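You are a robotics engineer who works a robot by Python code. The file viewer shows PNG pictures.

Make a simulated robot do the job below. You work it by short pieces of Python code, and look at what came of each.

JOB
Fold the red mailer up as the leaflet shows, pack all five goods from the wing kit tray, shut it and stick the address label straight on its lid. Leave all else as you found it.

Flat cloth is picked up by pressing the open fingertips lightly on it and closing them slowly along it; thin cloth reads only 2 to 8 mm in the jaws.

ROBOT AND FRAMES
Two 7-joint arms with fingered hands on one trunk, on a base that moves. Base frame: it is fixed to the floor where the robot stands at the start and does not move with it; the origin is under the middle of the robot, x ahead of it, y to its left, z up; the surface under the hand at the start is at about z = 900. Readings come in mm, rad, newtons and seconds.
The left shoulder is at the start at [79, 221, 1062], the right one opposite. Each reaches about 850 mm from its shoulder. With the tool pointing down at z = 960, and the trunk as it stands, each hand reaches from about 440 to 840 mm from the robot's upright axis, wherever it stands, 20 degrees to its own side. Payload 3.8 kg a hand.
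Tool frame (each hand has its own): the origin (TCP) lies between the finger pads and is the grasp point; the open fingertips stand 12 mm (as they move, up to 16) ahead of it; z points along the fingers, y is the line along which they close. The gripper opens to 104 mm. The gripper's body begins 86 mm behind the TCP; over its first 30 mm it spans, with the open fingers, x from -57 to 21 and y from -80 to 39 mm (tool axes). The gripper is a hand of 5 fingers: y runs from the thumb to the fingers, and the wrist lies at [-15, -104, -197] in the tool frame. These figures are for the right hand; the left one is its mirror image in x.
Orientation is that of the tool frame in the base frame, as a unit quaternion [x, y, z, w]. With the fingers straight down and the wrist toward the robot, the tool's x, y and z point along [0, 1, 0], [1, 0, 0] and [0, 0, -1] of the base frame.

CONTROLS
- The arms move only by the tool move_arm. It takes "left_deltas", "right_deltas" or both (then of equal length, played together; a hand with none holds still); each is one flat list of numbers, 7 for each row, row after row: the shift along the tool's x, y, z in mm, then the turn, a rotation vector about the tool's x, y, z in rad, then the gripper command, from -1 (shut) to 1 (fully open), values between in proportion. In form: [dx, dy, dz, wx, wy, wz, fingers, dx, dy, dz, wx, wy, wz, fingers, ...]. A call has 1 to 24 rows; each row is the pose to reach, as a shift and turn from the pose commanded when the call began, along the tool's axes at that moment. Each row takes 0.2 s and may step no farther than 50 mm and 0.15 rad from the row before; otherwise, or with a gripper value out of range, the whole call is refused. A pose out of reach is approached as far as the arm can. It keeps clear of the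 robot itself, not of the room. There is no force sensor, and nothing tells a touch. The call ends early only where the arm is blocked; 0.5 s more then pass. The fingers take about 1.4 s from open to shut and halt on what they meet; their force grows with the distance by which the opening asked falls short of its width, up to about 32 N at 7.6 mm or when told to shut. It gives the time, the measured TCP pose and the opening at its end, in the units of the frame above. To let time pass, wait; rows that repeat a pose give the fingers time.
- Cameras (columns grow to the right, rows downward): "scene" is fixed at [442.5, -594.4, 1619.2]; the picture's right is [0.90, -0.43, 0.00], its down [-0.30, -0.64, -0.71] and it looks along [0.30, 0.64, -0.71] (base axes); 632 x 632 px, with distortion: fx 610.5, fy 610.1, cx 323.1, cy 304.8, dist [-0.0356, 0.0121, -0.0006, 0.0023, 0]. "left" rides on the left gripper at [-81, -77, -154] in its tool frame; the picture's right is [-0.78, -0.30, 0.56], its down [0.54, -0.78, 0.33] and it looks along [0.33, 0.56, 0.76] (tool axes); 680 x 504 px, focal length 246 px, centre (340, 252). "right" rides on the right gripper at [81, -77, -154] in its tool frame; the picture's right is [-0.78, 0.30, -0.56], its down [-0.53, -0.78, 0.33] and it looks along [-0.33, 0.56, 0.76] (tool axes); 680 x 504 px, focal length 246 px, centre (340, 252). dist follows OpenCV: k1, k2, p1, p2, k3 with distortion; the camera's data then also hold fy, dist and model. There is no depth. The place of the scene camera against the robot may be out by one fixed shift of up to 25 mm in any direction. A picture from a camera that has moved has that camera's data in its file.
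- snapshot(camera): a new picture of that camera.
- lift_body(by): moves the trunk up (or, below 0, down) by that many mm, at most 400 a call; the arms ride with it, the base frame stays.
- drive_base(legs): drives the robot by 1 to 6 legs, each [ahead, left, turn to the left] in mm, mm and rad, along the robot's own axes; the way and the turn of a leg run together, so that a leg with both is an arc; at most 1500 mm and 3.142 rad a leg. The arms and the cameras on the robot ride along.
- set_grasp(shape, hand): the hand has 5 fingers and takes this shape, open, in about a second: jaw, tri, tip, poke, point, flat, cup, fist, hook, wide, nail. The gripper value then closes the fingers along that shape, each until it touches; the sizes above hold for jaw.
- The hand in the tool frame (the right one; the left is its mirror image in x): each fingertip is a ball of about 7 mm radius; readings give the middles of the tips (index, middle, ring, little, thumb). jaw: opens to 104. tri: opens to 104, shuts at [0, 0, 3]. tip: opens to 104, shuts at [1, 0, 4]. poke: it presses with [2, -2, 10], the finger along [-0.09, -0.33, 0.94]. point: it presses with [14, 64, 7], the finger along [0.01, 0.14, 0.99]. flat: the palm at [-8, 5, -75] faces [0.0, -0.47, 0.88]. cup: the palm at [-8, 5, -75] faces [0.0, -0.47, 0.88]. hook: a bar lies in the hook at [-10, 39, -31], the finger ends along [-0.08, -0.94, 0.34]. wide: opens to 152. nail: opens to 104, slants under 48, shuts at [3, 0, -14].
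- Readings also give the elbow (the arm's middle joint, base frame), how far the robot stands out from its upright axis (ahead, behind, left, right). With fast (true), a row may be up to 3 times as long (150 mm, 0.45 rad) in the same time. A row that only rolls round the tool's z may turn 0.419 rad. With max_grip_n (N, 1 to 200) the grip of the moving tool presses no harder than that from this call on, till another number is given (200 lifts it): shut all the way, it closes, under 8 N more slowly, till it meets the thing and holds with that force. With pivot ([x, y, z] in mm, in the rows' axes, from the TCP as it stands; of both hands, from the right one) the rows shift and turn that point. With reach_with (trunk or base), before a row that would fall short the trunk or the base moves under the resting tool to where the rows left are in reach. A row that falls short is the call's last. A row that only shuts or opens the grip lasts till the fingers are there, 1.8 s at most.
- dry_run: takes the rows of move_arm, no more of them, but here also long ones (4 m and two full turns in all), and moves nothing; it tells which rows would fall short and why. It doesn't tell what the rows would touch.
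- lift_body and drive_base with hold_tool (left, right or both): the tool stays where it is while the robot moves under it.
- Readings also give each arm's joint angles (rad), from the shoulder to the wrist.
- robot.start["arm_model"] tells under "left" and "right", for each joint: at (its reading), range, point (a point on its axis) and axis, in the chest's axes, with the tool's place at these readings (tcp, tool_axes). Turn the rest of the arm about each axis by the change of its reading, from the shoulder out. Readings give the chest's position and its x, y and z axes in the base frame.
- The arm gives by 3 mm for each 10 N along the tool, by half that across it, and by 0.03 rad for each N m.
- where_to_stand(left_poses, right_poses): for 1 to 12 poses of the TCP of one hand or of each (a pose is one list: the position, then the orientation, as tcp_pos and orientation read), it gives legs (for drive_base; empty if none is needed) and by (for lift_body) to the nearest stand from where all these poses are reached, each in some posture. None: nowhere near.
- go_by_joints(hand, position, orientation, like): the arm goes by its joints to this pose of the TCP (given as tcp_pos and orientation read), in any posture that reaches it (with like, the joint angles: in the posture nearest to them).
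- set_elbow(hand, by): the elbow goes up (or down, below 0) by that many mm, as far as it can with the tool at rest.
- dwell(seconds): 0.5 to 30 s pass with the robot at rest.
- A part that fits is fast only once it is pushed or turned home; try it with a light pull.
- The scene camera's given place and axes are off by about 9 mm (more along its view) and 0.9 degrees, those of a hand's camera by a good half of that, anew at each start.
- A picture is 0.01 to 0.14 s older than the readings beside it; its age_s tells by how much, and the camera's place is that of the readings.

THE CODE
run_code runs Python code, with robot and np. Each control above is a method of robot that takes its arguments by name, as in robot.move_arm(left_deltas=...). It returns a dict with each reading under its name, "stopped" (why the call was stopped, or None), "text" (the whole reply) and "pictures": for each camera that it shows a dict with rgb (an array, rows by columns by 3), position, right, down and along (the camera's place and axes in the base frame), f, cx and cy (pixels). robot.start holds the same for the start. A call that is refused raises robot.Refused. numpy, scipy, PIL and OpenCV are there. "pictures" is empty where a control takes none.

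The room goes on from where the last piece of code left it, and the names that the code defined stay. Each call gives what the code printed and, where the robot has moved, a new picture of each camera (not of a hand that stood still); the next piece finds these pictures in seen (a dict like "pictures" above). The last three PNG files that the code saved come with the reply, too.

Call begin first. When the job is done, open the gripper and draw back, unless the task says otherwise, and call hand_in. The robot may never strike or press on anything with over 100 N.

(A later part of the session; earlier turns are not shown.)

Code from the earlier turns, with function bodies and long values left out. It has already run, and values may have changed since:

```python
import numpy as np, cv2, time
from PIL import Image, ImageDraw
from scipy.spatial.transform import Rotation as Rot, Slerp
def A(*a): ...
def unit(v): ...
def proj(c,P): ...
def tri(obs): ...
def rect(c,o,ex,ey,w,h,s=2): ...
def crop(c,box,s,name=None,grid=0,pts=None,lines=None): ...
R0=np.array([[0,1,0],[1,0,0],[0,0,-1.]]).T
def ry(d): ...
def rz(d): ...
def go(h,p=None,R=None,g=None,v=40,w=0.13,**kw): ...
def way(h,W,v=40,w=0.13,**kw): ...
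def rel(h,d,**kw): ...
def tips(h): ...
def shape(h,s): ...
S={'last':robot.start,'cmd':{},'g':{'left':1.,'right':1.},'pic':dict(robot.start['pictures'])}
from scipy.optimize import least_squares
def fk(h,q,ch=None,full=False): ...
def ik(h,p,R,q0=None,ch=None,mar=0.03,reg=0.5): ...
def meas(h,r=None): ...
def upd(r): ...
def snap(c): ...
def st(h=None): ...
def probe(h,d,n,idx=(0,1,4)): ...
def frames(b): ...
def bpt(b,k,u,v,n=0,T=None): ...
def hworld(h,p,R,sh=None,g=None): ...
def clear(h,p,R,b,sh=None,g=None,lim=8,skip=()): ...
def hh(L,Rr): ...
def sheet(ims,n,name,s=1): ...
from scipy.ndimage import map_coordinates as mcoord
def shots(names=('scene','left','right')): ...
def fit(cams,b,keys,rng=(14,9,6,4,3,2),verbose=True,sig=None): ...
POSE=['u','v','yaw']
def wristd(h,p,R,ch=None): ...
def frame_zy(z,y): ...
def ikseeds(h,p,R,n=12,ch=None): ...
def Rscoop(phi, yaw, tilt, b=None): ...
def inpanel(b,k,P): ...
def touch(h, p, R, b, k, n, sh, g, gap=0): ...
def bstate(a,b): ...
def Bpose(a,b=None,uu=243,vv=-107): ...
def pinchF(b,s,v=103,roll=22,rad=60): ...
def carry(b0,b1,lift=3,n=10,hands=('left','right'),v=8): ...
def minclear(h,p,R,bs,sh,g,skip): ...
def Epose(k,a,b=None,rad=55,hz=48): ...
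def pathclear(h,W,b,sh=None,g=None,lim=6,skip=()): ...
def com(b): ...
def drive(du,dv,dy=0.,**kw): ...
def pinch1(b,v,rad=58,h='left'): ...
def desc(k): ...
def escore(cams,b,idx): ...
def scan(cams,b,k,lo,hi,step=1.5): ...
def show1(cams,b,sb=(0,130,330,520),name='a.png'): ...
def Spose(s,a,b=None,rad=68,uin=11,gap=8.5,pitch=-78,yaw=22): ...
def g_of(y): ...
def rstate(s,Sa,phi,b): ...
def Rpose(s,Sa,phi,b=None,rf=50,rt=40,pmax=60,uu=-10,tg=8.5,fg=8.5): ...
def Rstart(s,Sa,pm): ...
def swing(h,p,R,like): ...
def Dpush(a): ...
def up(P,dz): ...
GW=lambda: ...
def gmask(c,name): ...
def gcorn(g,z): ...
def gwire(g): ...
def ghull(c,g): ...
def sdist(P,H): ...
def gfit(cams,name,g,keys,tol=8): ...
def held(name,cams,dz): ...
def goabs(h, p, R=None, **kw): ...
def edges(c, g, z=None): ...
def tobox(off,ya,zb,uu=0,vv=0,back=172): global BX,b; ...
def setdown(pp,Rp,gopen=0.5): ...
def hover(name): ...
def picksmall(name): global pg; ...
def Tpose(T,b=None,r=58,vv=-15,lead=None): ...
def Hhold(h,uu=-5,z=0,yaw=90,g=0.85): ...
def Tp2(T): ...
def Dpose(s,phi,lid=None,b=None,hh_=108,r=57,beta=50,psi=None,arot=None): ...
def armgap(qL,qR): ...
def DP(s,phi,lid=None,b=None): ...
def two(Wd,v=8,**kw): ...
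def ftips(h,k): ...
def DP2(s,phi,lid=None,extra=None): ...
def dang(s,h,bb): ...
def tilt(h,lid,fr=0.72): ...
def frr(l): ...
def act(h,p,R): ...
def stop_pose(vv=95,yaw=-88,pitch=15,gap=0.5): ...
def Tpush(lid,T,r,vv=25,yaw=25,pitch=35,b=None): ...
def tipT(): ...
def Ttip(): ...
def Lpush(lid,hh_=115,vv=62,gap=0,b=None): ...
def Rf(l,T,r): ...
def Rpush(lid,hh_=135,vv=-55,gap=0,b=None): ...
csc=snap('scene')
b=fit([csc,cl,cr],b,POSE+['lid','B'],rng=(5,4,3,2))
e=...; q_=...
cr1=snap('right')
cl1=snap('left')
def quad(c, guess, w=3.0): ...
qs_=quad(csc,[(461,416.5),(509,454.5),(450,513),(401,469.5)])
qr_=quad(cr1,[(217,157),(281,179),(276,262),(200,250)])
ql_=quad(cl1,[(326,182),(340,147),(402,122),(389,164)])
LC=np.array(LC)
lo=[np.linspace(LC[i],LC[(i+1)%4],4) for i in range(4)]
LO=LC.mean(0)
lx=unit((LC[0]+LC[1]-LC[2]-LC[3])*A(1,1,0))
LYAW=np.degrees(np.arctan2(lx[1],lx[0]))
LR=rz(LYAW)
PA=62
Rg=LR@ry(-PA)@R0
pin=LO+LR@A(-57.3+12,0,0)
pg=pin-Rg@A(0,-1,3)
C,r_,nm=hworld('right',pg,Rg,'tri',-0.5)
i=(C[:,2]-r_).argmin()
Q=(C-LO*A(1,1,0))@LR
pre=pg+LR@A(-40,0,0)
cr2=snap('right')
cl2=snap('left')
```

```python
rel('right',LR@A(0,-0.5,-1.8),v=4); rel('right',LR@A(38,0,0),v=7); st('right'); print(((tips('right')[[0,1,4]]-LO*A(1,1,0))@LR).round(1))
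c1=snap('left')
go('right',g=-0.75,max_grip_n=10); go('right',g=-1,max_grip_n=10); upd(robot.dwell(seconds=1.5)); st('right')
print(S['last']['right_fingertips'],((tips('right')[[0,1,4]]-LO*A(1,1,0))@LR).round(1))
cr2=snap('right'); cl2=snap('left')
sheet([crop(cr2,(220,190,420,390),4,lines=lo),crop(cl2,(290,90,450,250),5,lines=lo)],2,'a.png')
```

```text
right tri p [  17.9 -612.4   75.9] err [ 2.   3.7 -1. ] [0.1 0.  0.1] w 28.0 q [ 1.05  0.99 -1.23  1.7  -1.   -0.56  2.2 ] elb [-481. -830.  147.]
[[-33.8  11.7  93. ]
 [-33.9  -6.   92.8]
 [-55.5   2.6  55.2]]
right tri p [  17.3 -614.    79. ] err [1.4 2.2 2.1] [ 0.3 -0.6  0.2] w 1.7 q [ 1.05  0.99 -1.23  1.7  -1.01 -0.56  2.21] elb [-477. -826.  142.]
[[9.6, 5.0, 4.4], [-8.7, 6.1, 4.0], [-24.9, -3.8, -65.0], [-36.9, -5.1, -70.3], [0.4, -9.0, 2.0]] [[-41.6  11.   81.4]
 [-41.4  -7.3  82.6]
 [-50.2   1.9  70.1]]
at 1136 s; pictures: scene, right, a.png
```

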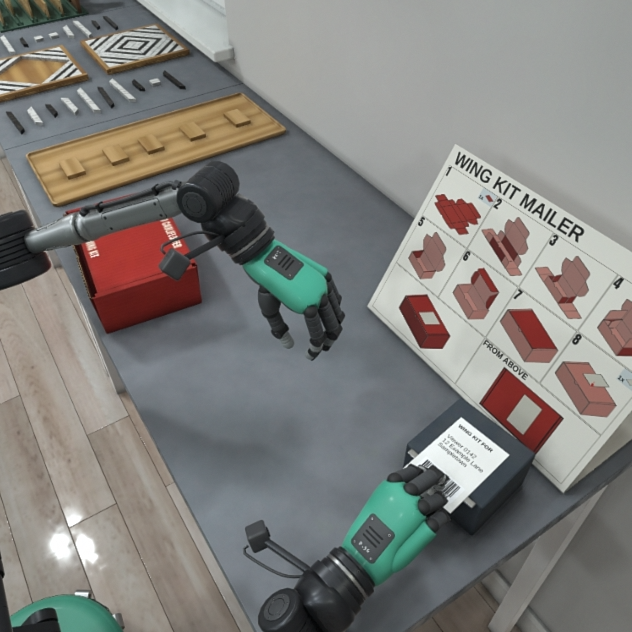

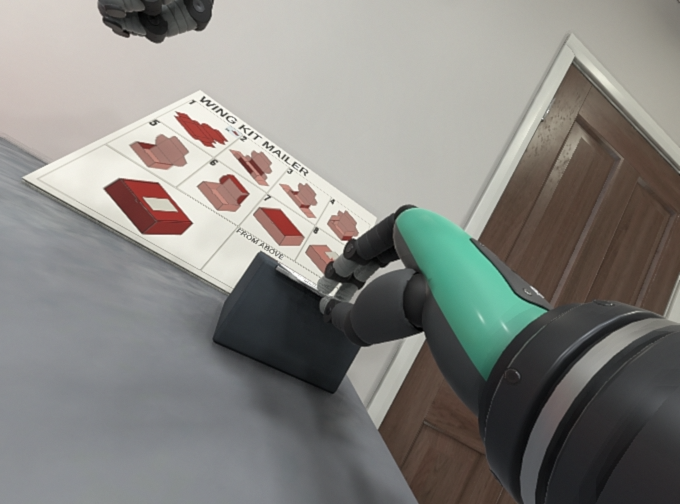

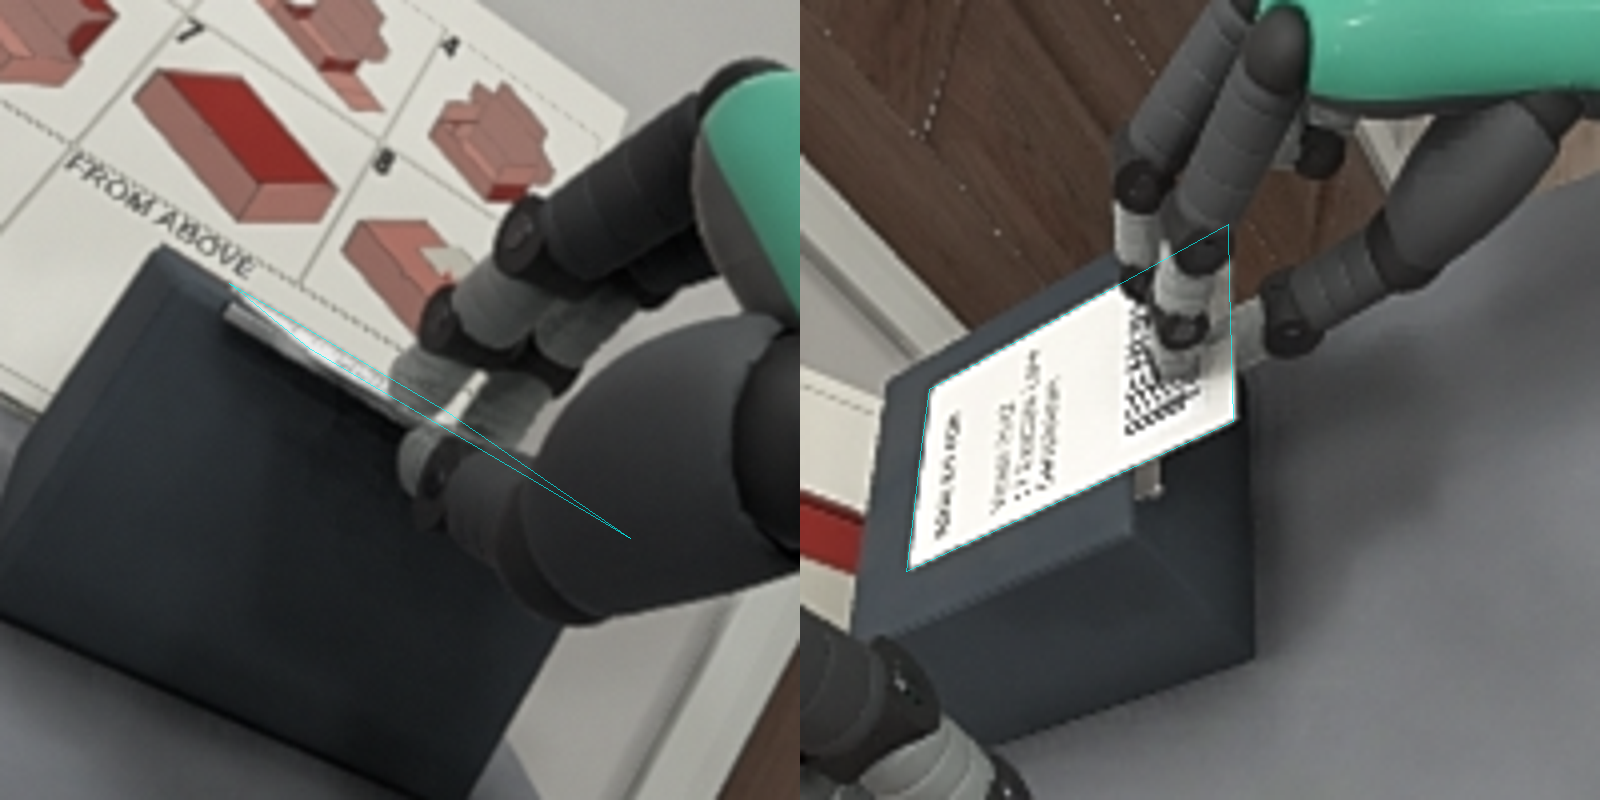

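```python
probe('right',LR@A(-1,0,2.5),4)
cr2=snap('right'); cl2=snap('left')
sheet([crop(cr2,(220,190,420,390),4,lines=lo),crop(cl2,(290,90,450,250),5,lines=lo)],2,'a.png')
```

```text
[  15.  -616.3   79.4] err [ 1.6  2.4 -1. ] [ 0.3 -0.2  0.2] fk [ 2.5  2.1 -0.7] [[9.6, 5.0, 4.4], [-8.7, 6.1, 4.0], [0.4, -9.0, 2.0]]
[  14.  -616.5   81.9] err [ 1.9  1.3 -1.1] [ 0.1 -0.2  0.2] fk [ 1.4  2.1 -0.5] [[9.4, 4.0, 3.7], [-9.8, 4.4, 3.8], [0.4, -9.0, 2.0]]
[  13.  -616.6   84.4] err [ 0.6  3.7 -0.8] [ 0.3 -0.2  0.2] fk [2.  3.6 0.2] [[9.4, 4.0, 3.7], [-9.8, 3.9, 4.3], [0.4, -9.0, 2.0]]
[  12.  -616.8   86.9] err [ 2.   1.7 -1.7] [ 0.3 -0.2  0.2] fk [ 2.3  3.6 -0.6] [[9.4, 4.0, 3.7], [-9.8, 3.9, 4.3], [0.4, -9.0, 2.0]]
at 1138 s; pictures: scene, right, a.png
```

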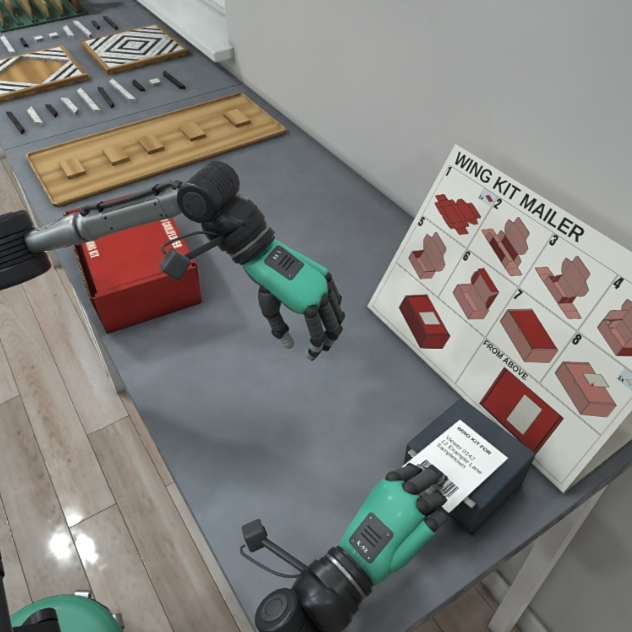

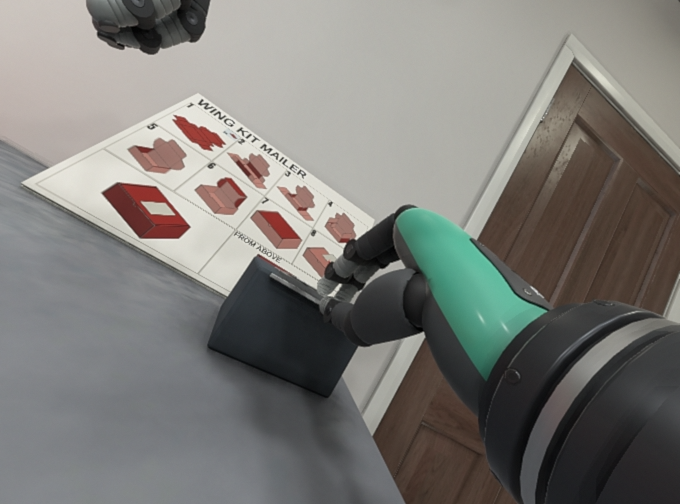

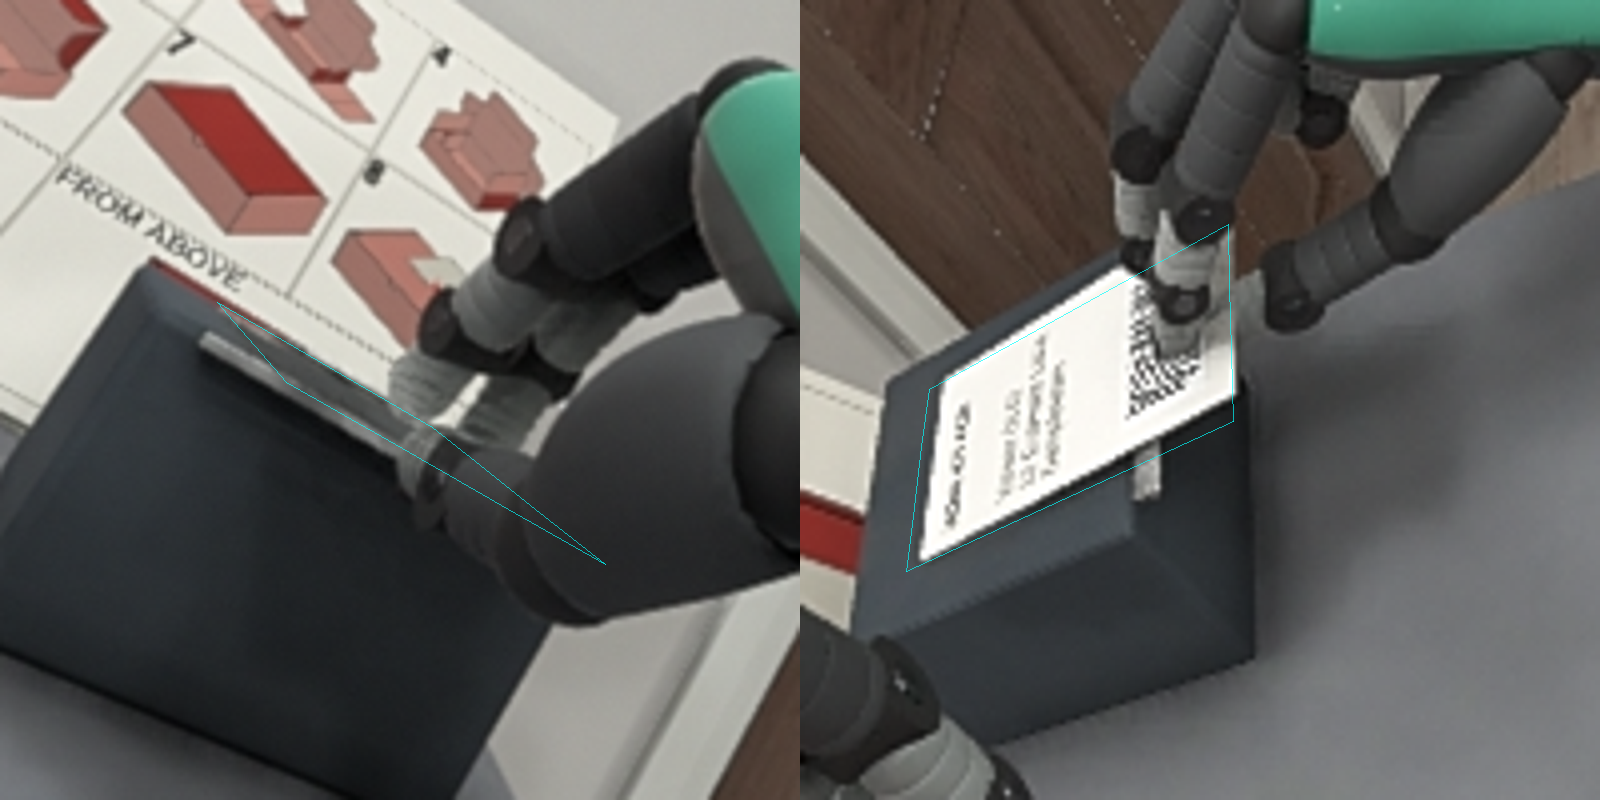

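```python
rel('right',(0,0,30),v=5); c1=snap('left'); rel('right',LR@A(-5,0,55),v=8); upd(robot.dwell(seconds=0.5)); st('right'); print(S['last']['right_fingertips'])
cr2=snap('right'); cl2=snap('left'); cs2=snap('scene')
sheet([crop(c1,(280,20,480,220),4),crop(cl2,(280,20,480,220),4),crop(cr2,(200,170,400,370),4),crop(cs2,(380,360,560,540),4.4)],2,'a.png')
```

```text
right tri p [   8.6 -615.1  171.9] err [1.5 2.5 0. ] [ 0.2 -0.2  0. ] w 0.2 q [ 1.25  1.1  -1.25  1.86 -0.58 -0.54  1.9 ] elb [-483. -847.  189.]
[[8.1, 3.4, 4.2], [-8.9, 2.8, 3.9], [-24.9, -3.8, -65.0], [-36.9, -5.1, -70.3], [-0.2, -7.0, 1.9]]
at 1142 s; pictures: scene, right, a.png
```

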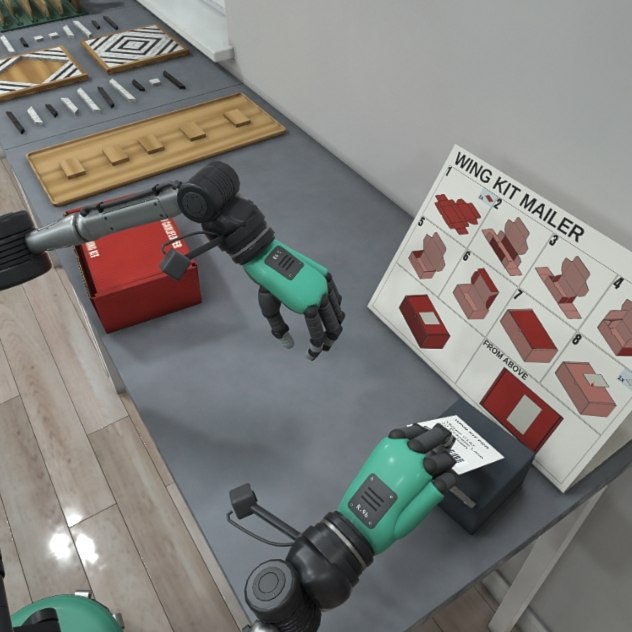

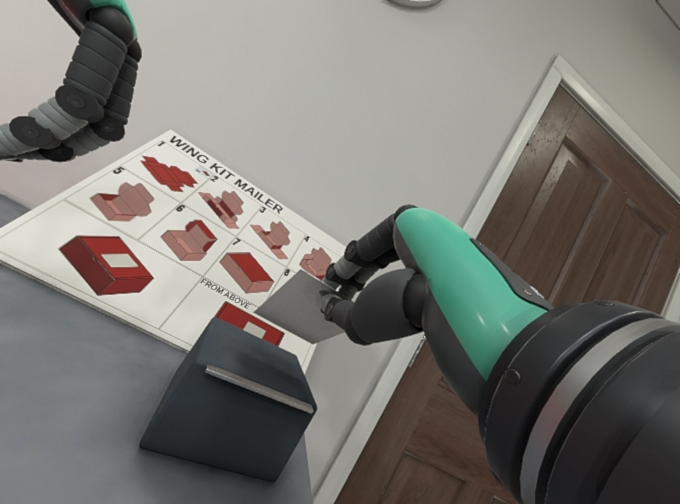

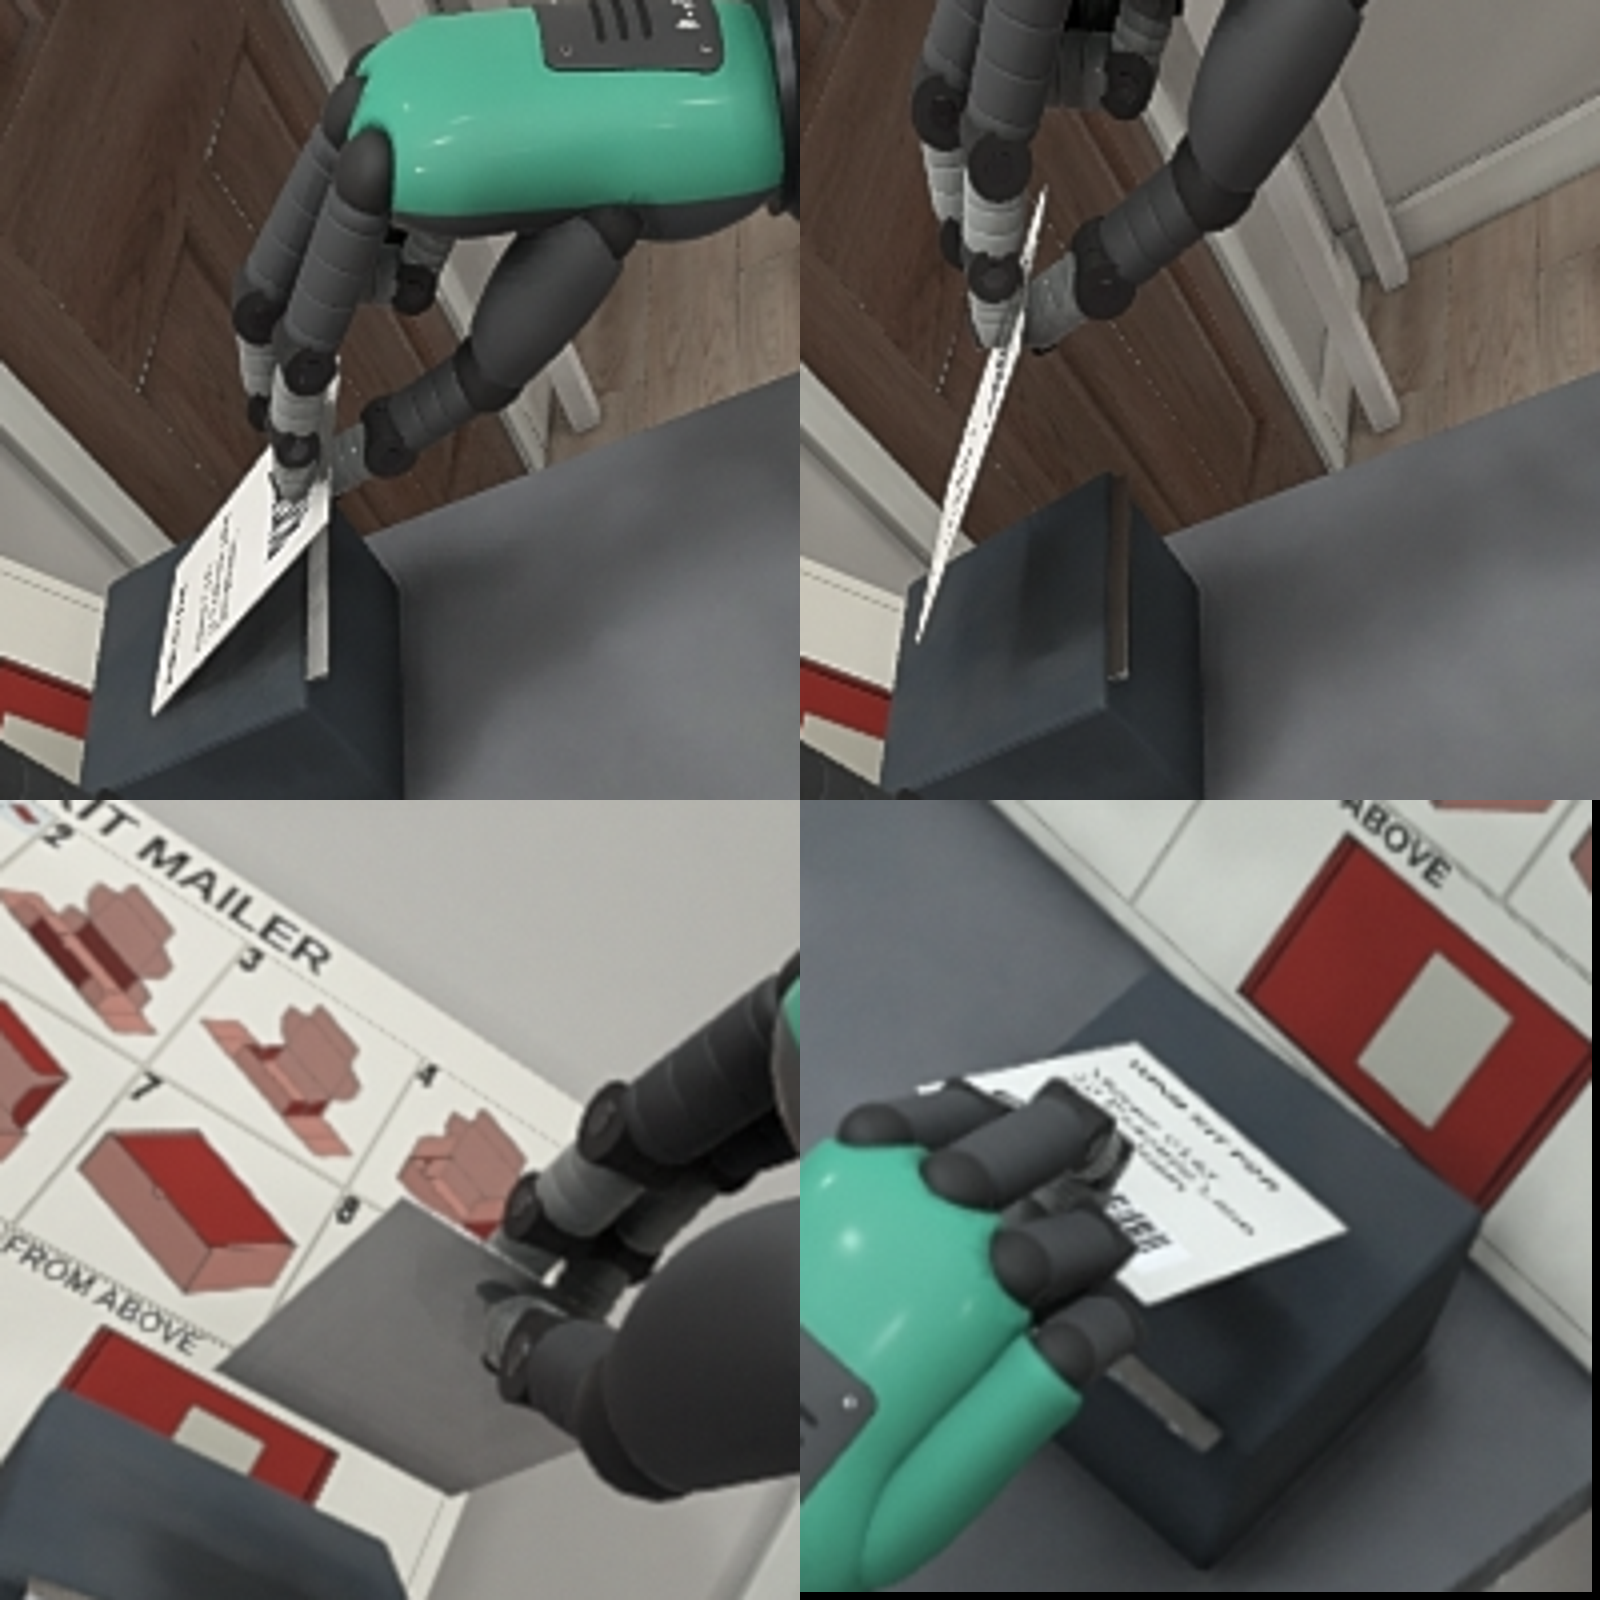

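```python
LH=np.array([[57,37.8,0],[57,-37.8,0],[-57,-37.8,0],[-57,37.8,0.]])
def lfit(obs,p0,Rl0):
    def f(x):
        R=Rl0@cv2.Rodrigues(x[3:]/50)[0]; return np.concatenate([proj(c,p0+x[:3]+R@LH[i])-np.array(uv) for c,i,uv in obs]+[0.01*x])
    s=least_squares(f,np.zeros(6),loss='soft_l1'); R=Rl0@cv2.Rodrigues(s.x[3:]/50)[0]
    print('res',np.abs(s.fun[:-6]).max().round(2),'yaw/pitch/roll',Rot.from_matrix(R).as_euler('ZYX',degrees=True).round(1),'centre',(p0+s.x[:3]).round(1)); return p0+s.x[:3],R
def lwire(p,R): C=p+LH@R.T; return [np.linspace(C[i],C[(i+1)%4],4) for i in range(4)]
obs=[(cs2,0,(456.1,414.5)),(cs2,1,(504.3,457.5)),(cs2,3,(406.1,425)),(cs2,2,(458.6,474.5)),(cr2,3,(300.3,269)),(cr2,0,(253.8,311.3)),(cr2,1,(313.3,343.3)),(cl2,2,(340.8,66.3)),(cl2,0,(309,180.3))]
lp,lR=lfit(obs,A(45,-608,140),LR@ry(35))
p,R=meas('right'); LIN=(R.T@(lp-p),R.T@lR); print('in hand',LIN[0].round(1),LIN[1].round(3))
print('tips in label frame',((tips('right')[[0,1,4]]-lp)@lR).round(1))
sheet([crop(cl2,(280,20,480,220),3,lines=lwire(lp,lR)),crop(cr2,(200,170,400,370),3,lines=lwire(lp,lR)),crop(cs2,(380,360,560,540),3.3,lines=lwire(lp,lR))],3,'a.png')
# leaflet diagram: homography from the drawn box outline
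crop(cs2,(470,360,570,460),10,'b.png',grid=10)
```

```text
res 0.76 yaw/pitch/roll [ 5.6 34.2  0.1] centre [  47.5 -614.1  143.6]
in hand [-5.2 -7.1 47.3] [[-0.053  0.998 -0.035]
 [-0.113  0.029  0.993]
 [ 0.992  0.057  0.111]]
tips in label frame [[-44.7  11.2   5.2]
 [-44.   -5.8   5.1]
 [-45.3   2.5  -5.1]]
at 1142 s; pictures: a.png, b.png
```

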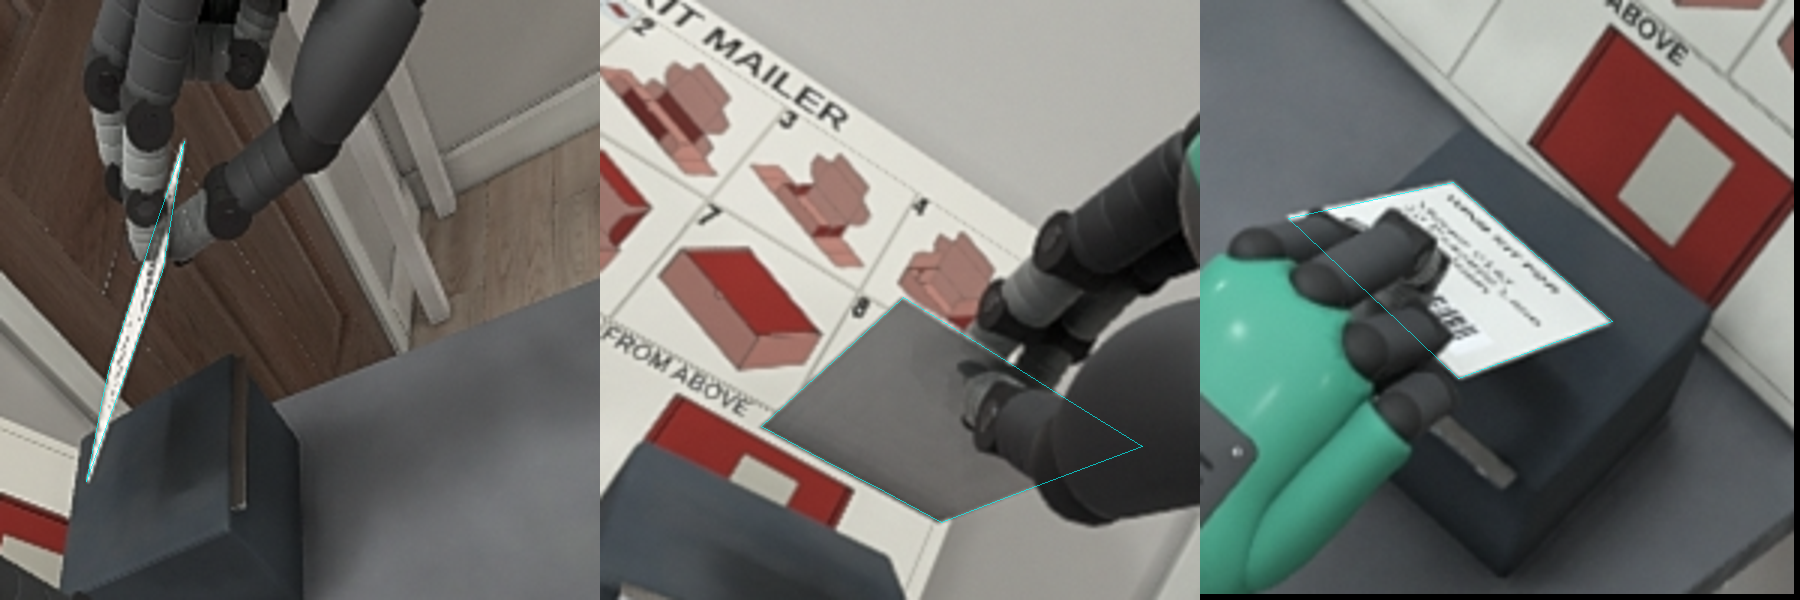

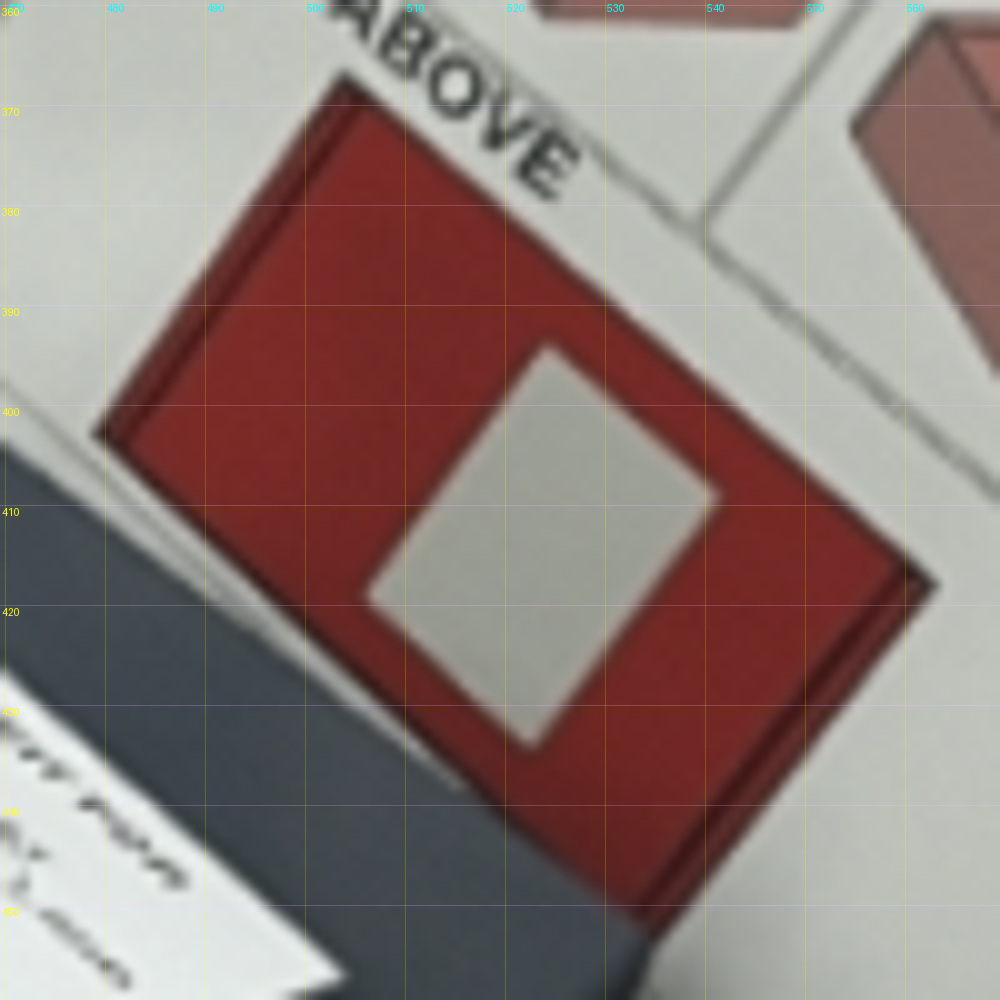

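```python
br=np.cross(np.cross([92,433,1],[470,790,1]),np.cross([940,585,1],[652,945,1])); br=br[:2]/br[2]
H=cv2.getPerspectiveTransform(np.float32([(343,69),(940,585),br,(92,433)]),np.float32([(83,127.5),(83,-127.5),(-83,-127.5),(-83,127.5)]))
D=cv2.perspectiveTransform(np.float32([[(548,343),(722,494),(533,753),(363,597)]]),H)[0]; print(D.round(1),D.mean(0))
go('left',A(-90,-330,240),rz(-55)@ry(-8)@R0,v=30); shape('left','point')
p,R=S['cmd']['right']; go('right',A(-140,-560,200),rz(-8)@R,v=15,w=0.06); st('right'); st('left')
drive(-55,430,0); st('right'); st('left'); print(S['last']['right_fingertips'])
```

```text
[[ 57.1  16.6]
 [ 57.5 -57.5]
 [-56.9 -60. ]
 [-57.5  16.2]] [  0.063 -21.18 ]
right tri p [-139.9 -558.9  199.3] err [ 0.1  1.1 -0.7] [ 0.1 -0.1  0. ] w 0.6 q [ 1.24  1.26 -1.3   2.49 -0.4  -1.13  1.65] elb [-524. -866.  204.]
left point p [ -91.4 -329.7  239. ] err [-1.4  0.3 -1. ] [-0.1 -0.  -0.2] w 0.0 q [ 1.57  0.64 -0.88  1.62  1.47 -1.4   0.01] elb [-330.   -8.  237.]
chest [-667.   62.  255.] hd -3.8
right tri p [-169.  -132.9  198.5] err [0. 0. 0.] [0. 0. 0.] w 0.1 q [ 1.24  1.26 -1.3   2.49 -0.4  -1.13  1.64] elb [-554. -437.  206.]
left point p [-117.    96.4  240.7] err [0. 0. 0.] [0. 0. 0.] w 0.0 q [ 1.57  0.64 -0.88  1.62  1.46 -1.4   0.01] elb [-356.  420.  236.]
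[[9.2, 3.4, 3.6], [-8.8, 4.1, 3.5], [-24.9, -3.8, -65.0], [-36.9, -5.1, -70.3], [-0.2, -7.0, 1.9]]
at 1151 s; pictures: scene, right, left
```

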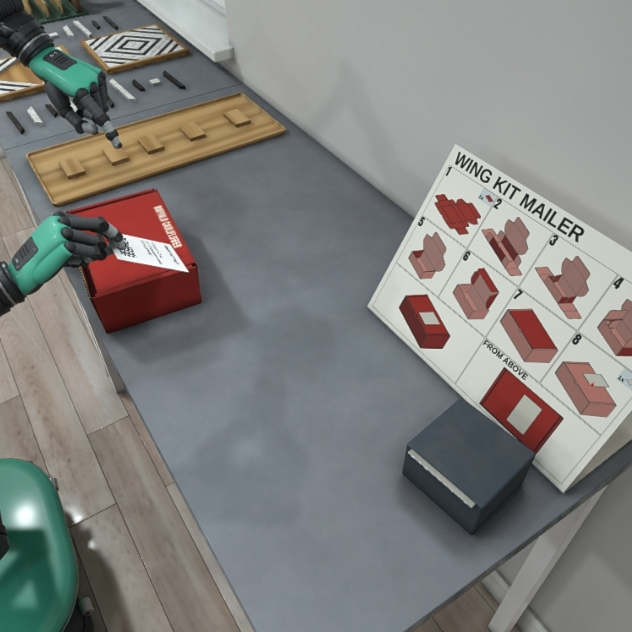

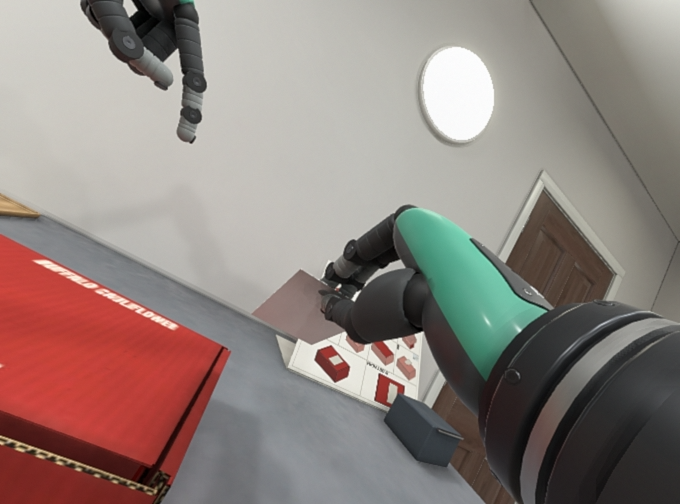

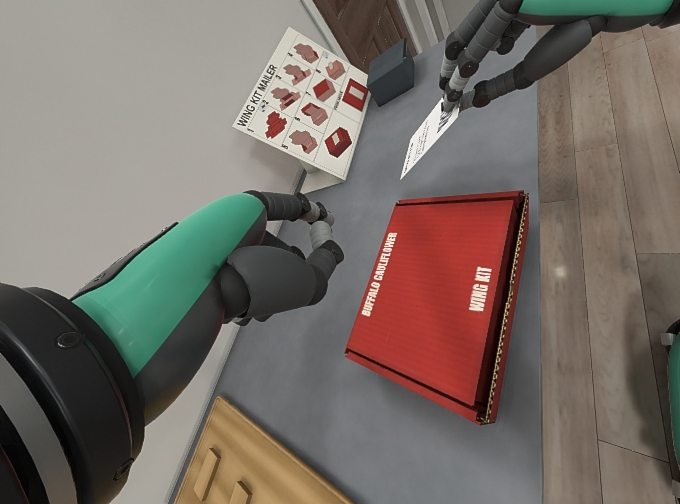

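```python
drive(-30,0,0)
cs=shots(); b=fit(cs,b,POSE+['lid','B'],rng=(6,4,3,2)); BX=dict(b)
def lidframe(b=None):
    b=b or BX; T_=frames(b)['lid']; o=bpt(b,'lid',162.3+80.5,-21,-1.8); return o,T_[0]@np.diag([-1,1,-1.])
TO,TR=lidframe(); print(TO,Rot.from_matrix(TR).as_euler('ZYX',degrees=True))
im=Image.fromarray(rect(cs[1],TO+TR@A(100,160,0),-TR[:,1],-TR[:,0],280,200,4)); d=ImageDraw.Draw(im); d.rectangle([(160-37.8)*4,43*4,(160+37.8)*4,157*4],outline=(0,255,255)); im.save('b.png')
PINL=A(-44.8,2.6,0)
def place(tau,mis=0,dz=0,TO_=None,TR_=None):
    # label tilted tau about its far edge; hand lags the natural hang by mis
    o=TO if TO_ is None else TO_; Q=TR if TR_ is None else TR_
    Rl=Q@ry(tau); E=o+Q@A(57,0,0)+A(0,0,dz); c_=E-Rl@A(57,0,0); pin=c_+Rl@PINL
    Rh=Q@ry(tau+mis)@LIN[1].T; return pin-Rh@(LIN[0]+LIN[1]@PINL),Rh
for tau,mis in [(32,0),(20,20),(9.5,36)]:
    p,R=place(tau,mis); print(tau,p.round(0),np.degrees(np.arccos(-R[2,2])).round(1),wristd('right',p,R),clear('right',p,R,BX,'tri',-1,lim=12))
p,R=place(32,0,12); print(hh(meas('left')+('point',1),(p+A(0,0,30),R,'tri',-1)))
way('right',[(p+A(0,0,30),R),(p,R)],v=14,w=0.06); upd(robot.dwell(seconds=0.5)); st('right')
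cs=shots(); ph,Rh=meas('right'); lp,lR=ph+Rh@LIN[0],Rh@LIN[1]
sheet([crop(cs[0],(70,170,230,330),5,lines=lwire(lp,lR)),crop(cs[1],(330,150,530,350),4,lines=lwire(lp,lR)),crop(cs[2],(200,200,400,400),4,lines=lwire(lp,lR))],2,'a.png')
```

```text
chest [-698.   64.  255.] hd -3.8
fit u=-120.2 v=27.8 yaw=-6.5 lid=94.7 B=86.3 rms 0.23
[-116.672    6.263   83.782] [-6.478 -1.03   0.   ]
32 [-148.   13.  140.] 65.5 367 {}
20 [-157.   14.  121.] 57.5 356 {}
9.5 [-161.   14.  103.] 52.0 355 {'F': ('th2', 6.6), 'lid': ('th2', 5.5), 'T': ('th2', 6.1)}
(39.2, 'idx3', 'mid1')
right tri p [-148.2   13.2  151.7] err [ 0.2  0.6 -0.5] [-0.2 -0.1 -0.1] w 0.1 q [ 1.21  0.58 -1.44  2.1  -0.65 -1.44  1.52] elb [-454. -314.  128.]
at 1156 s; pictures: scene, right, left, b.png, a.png
```

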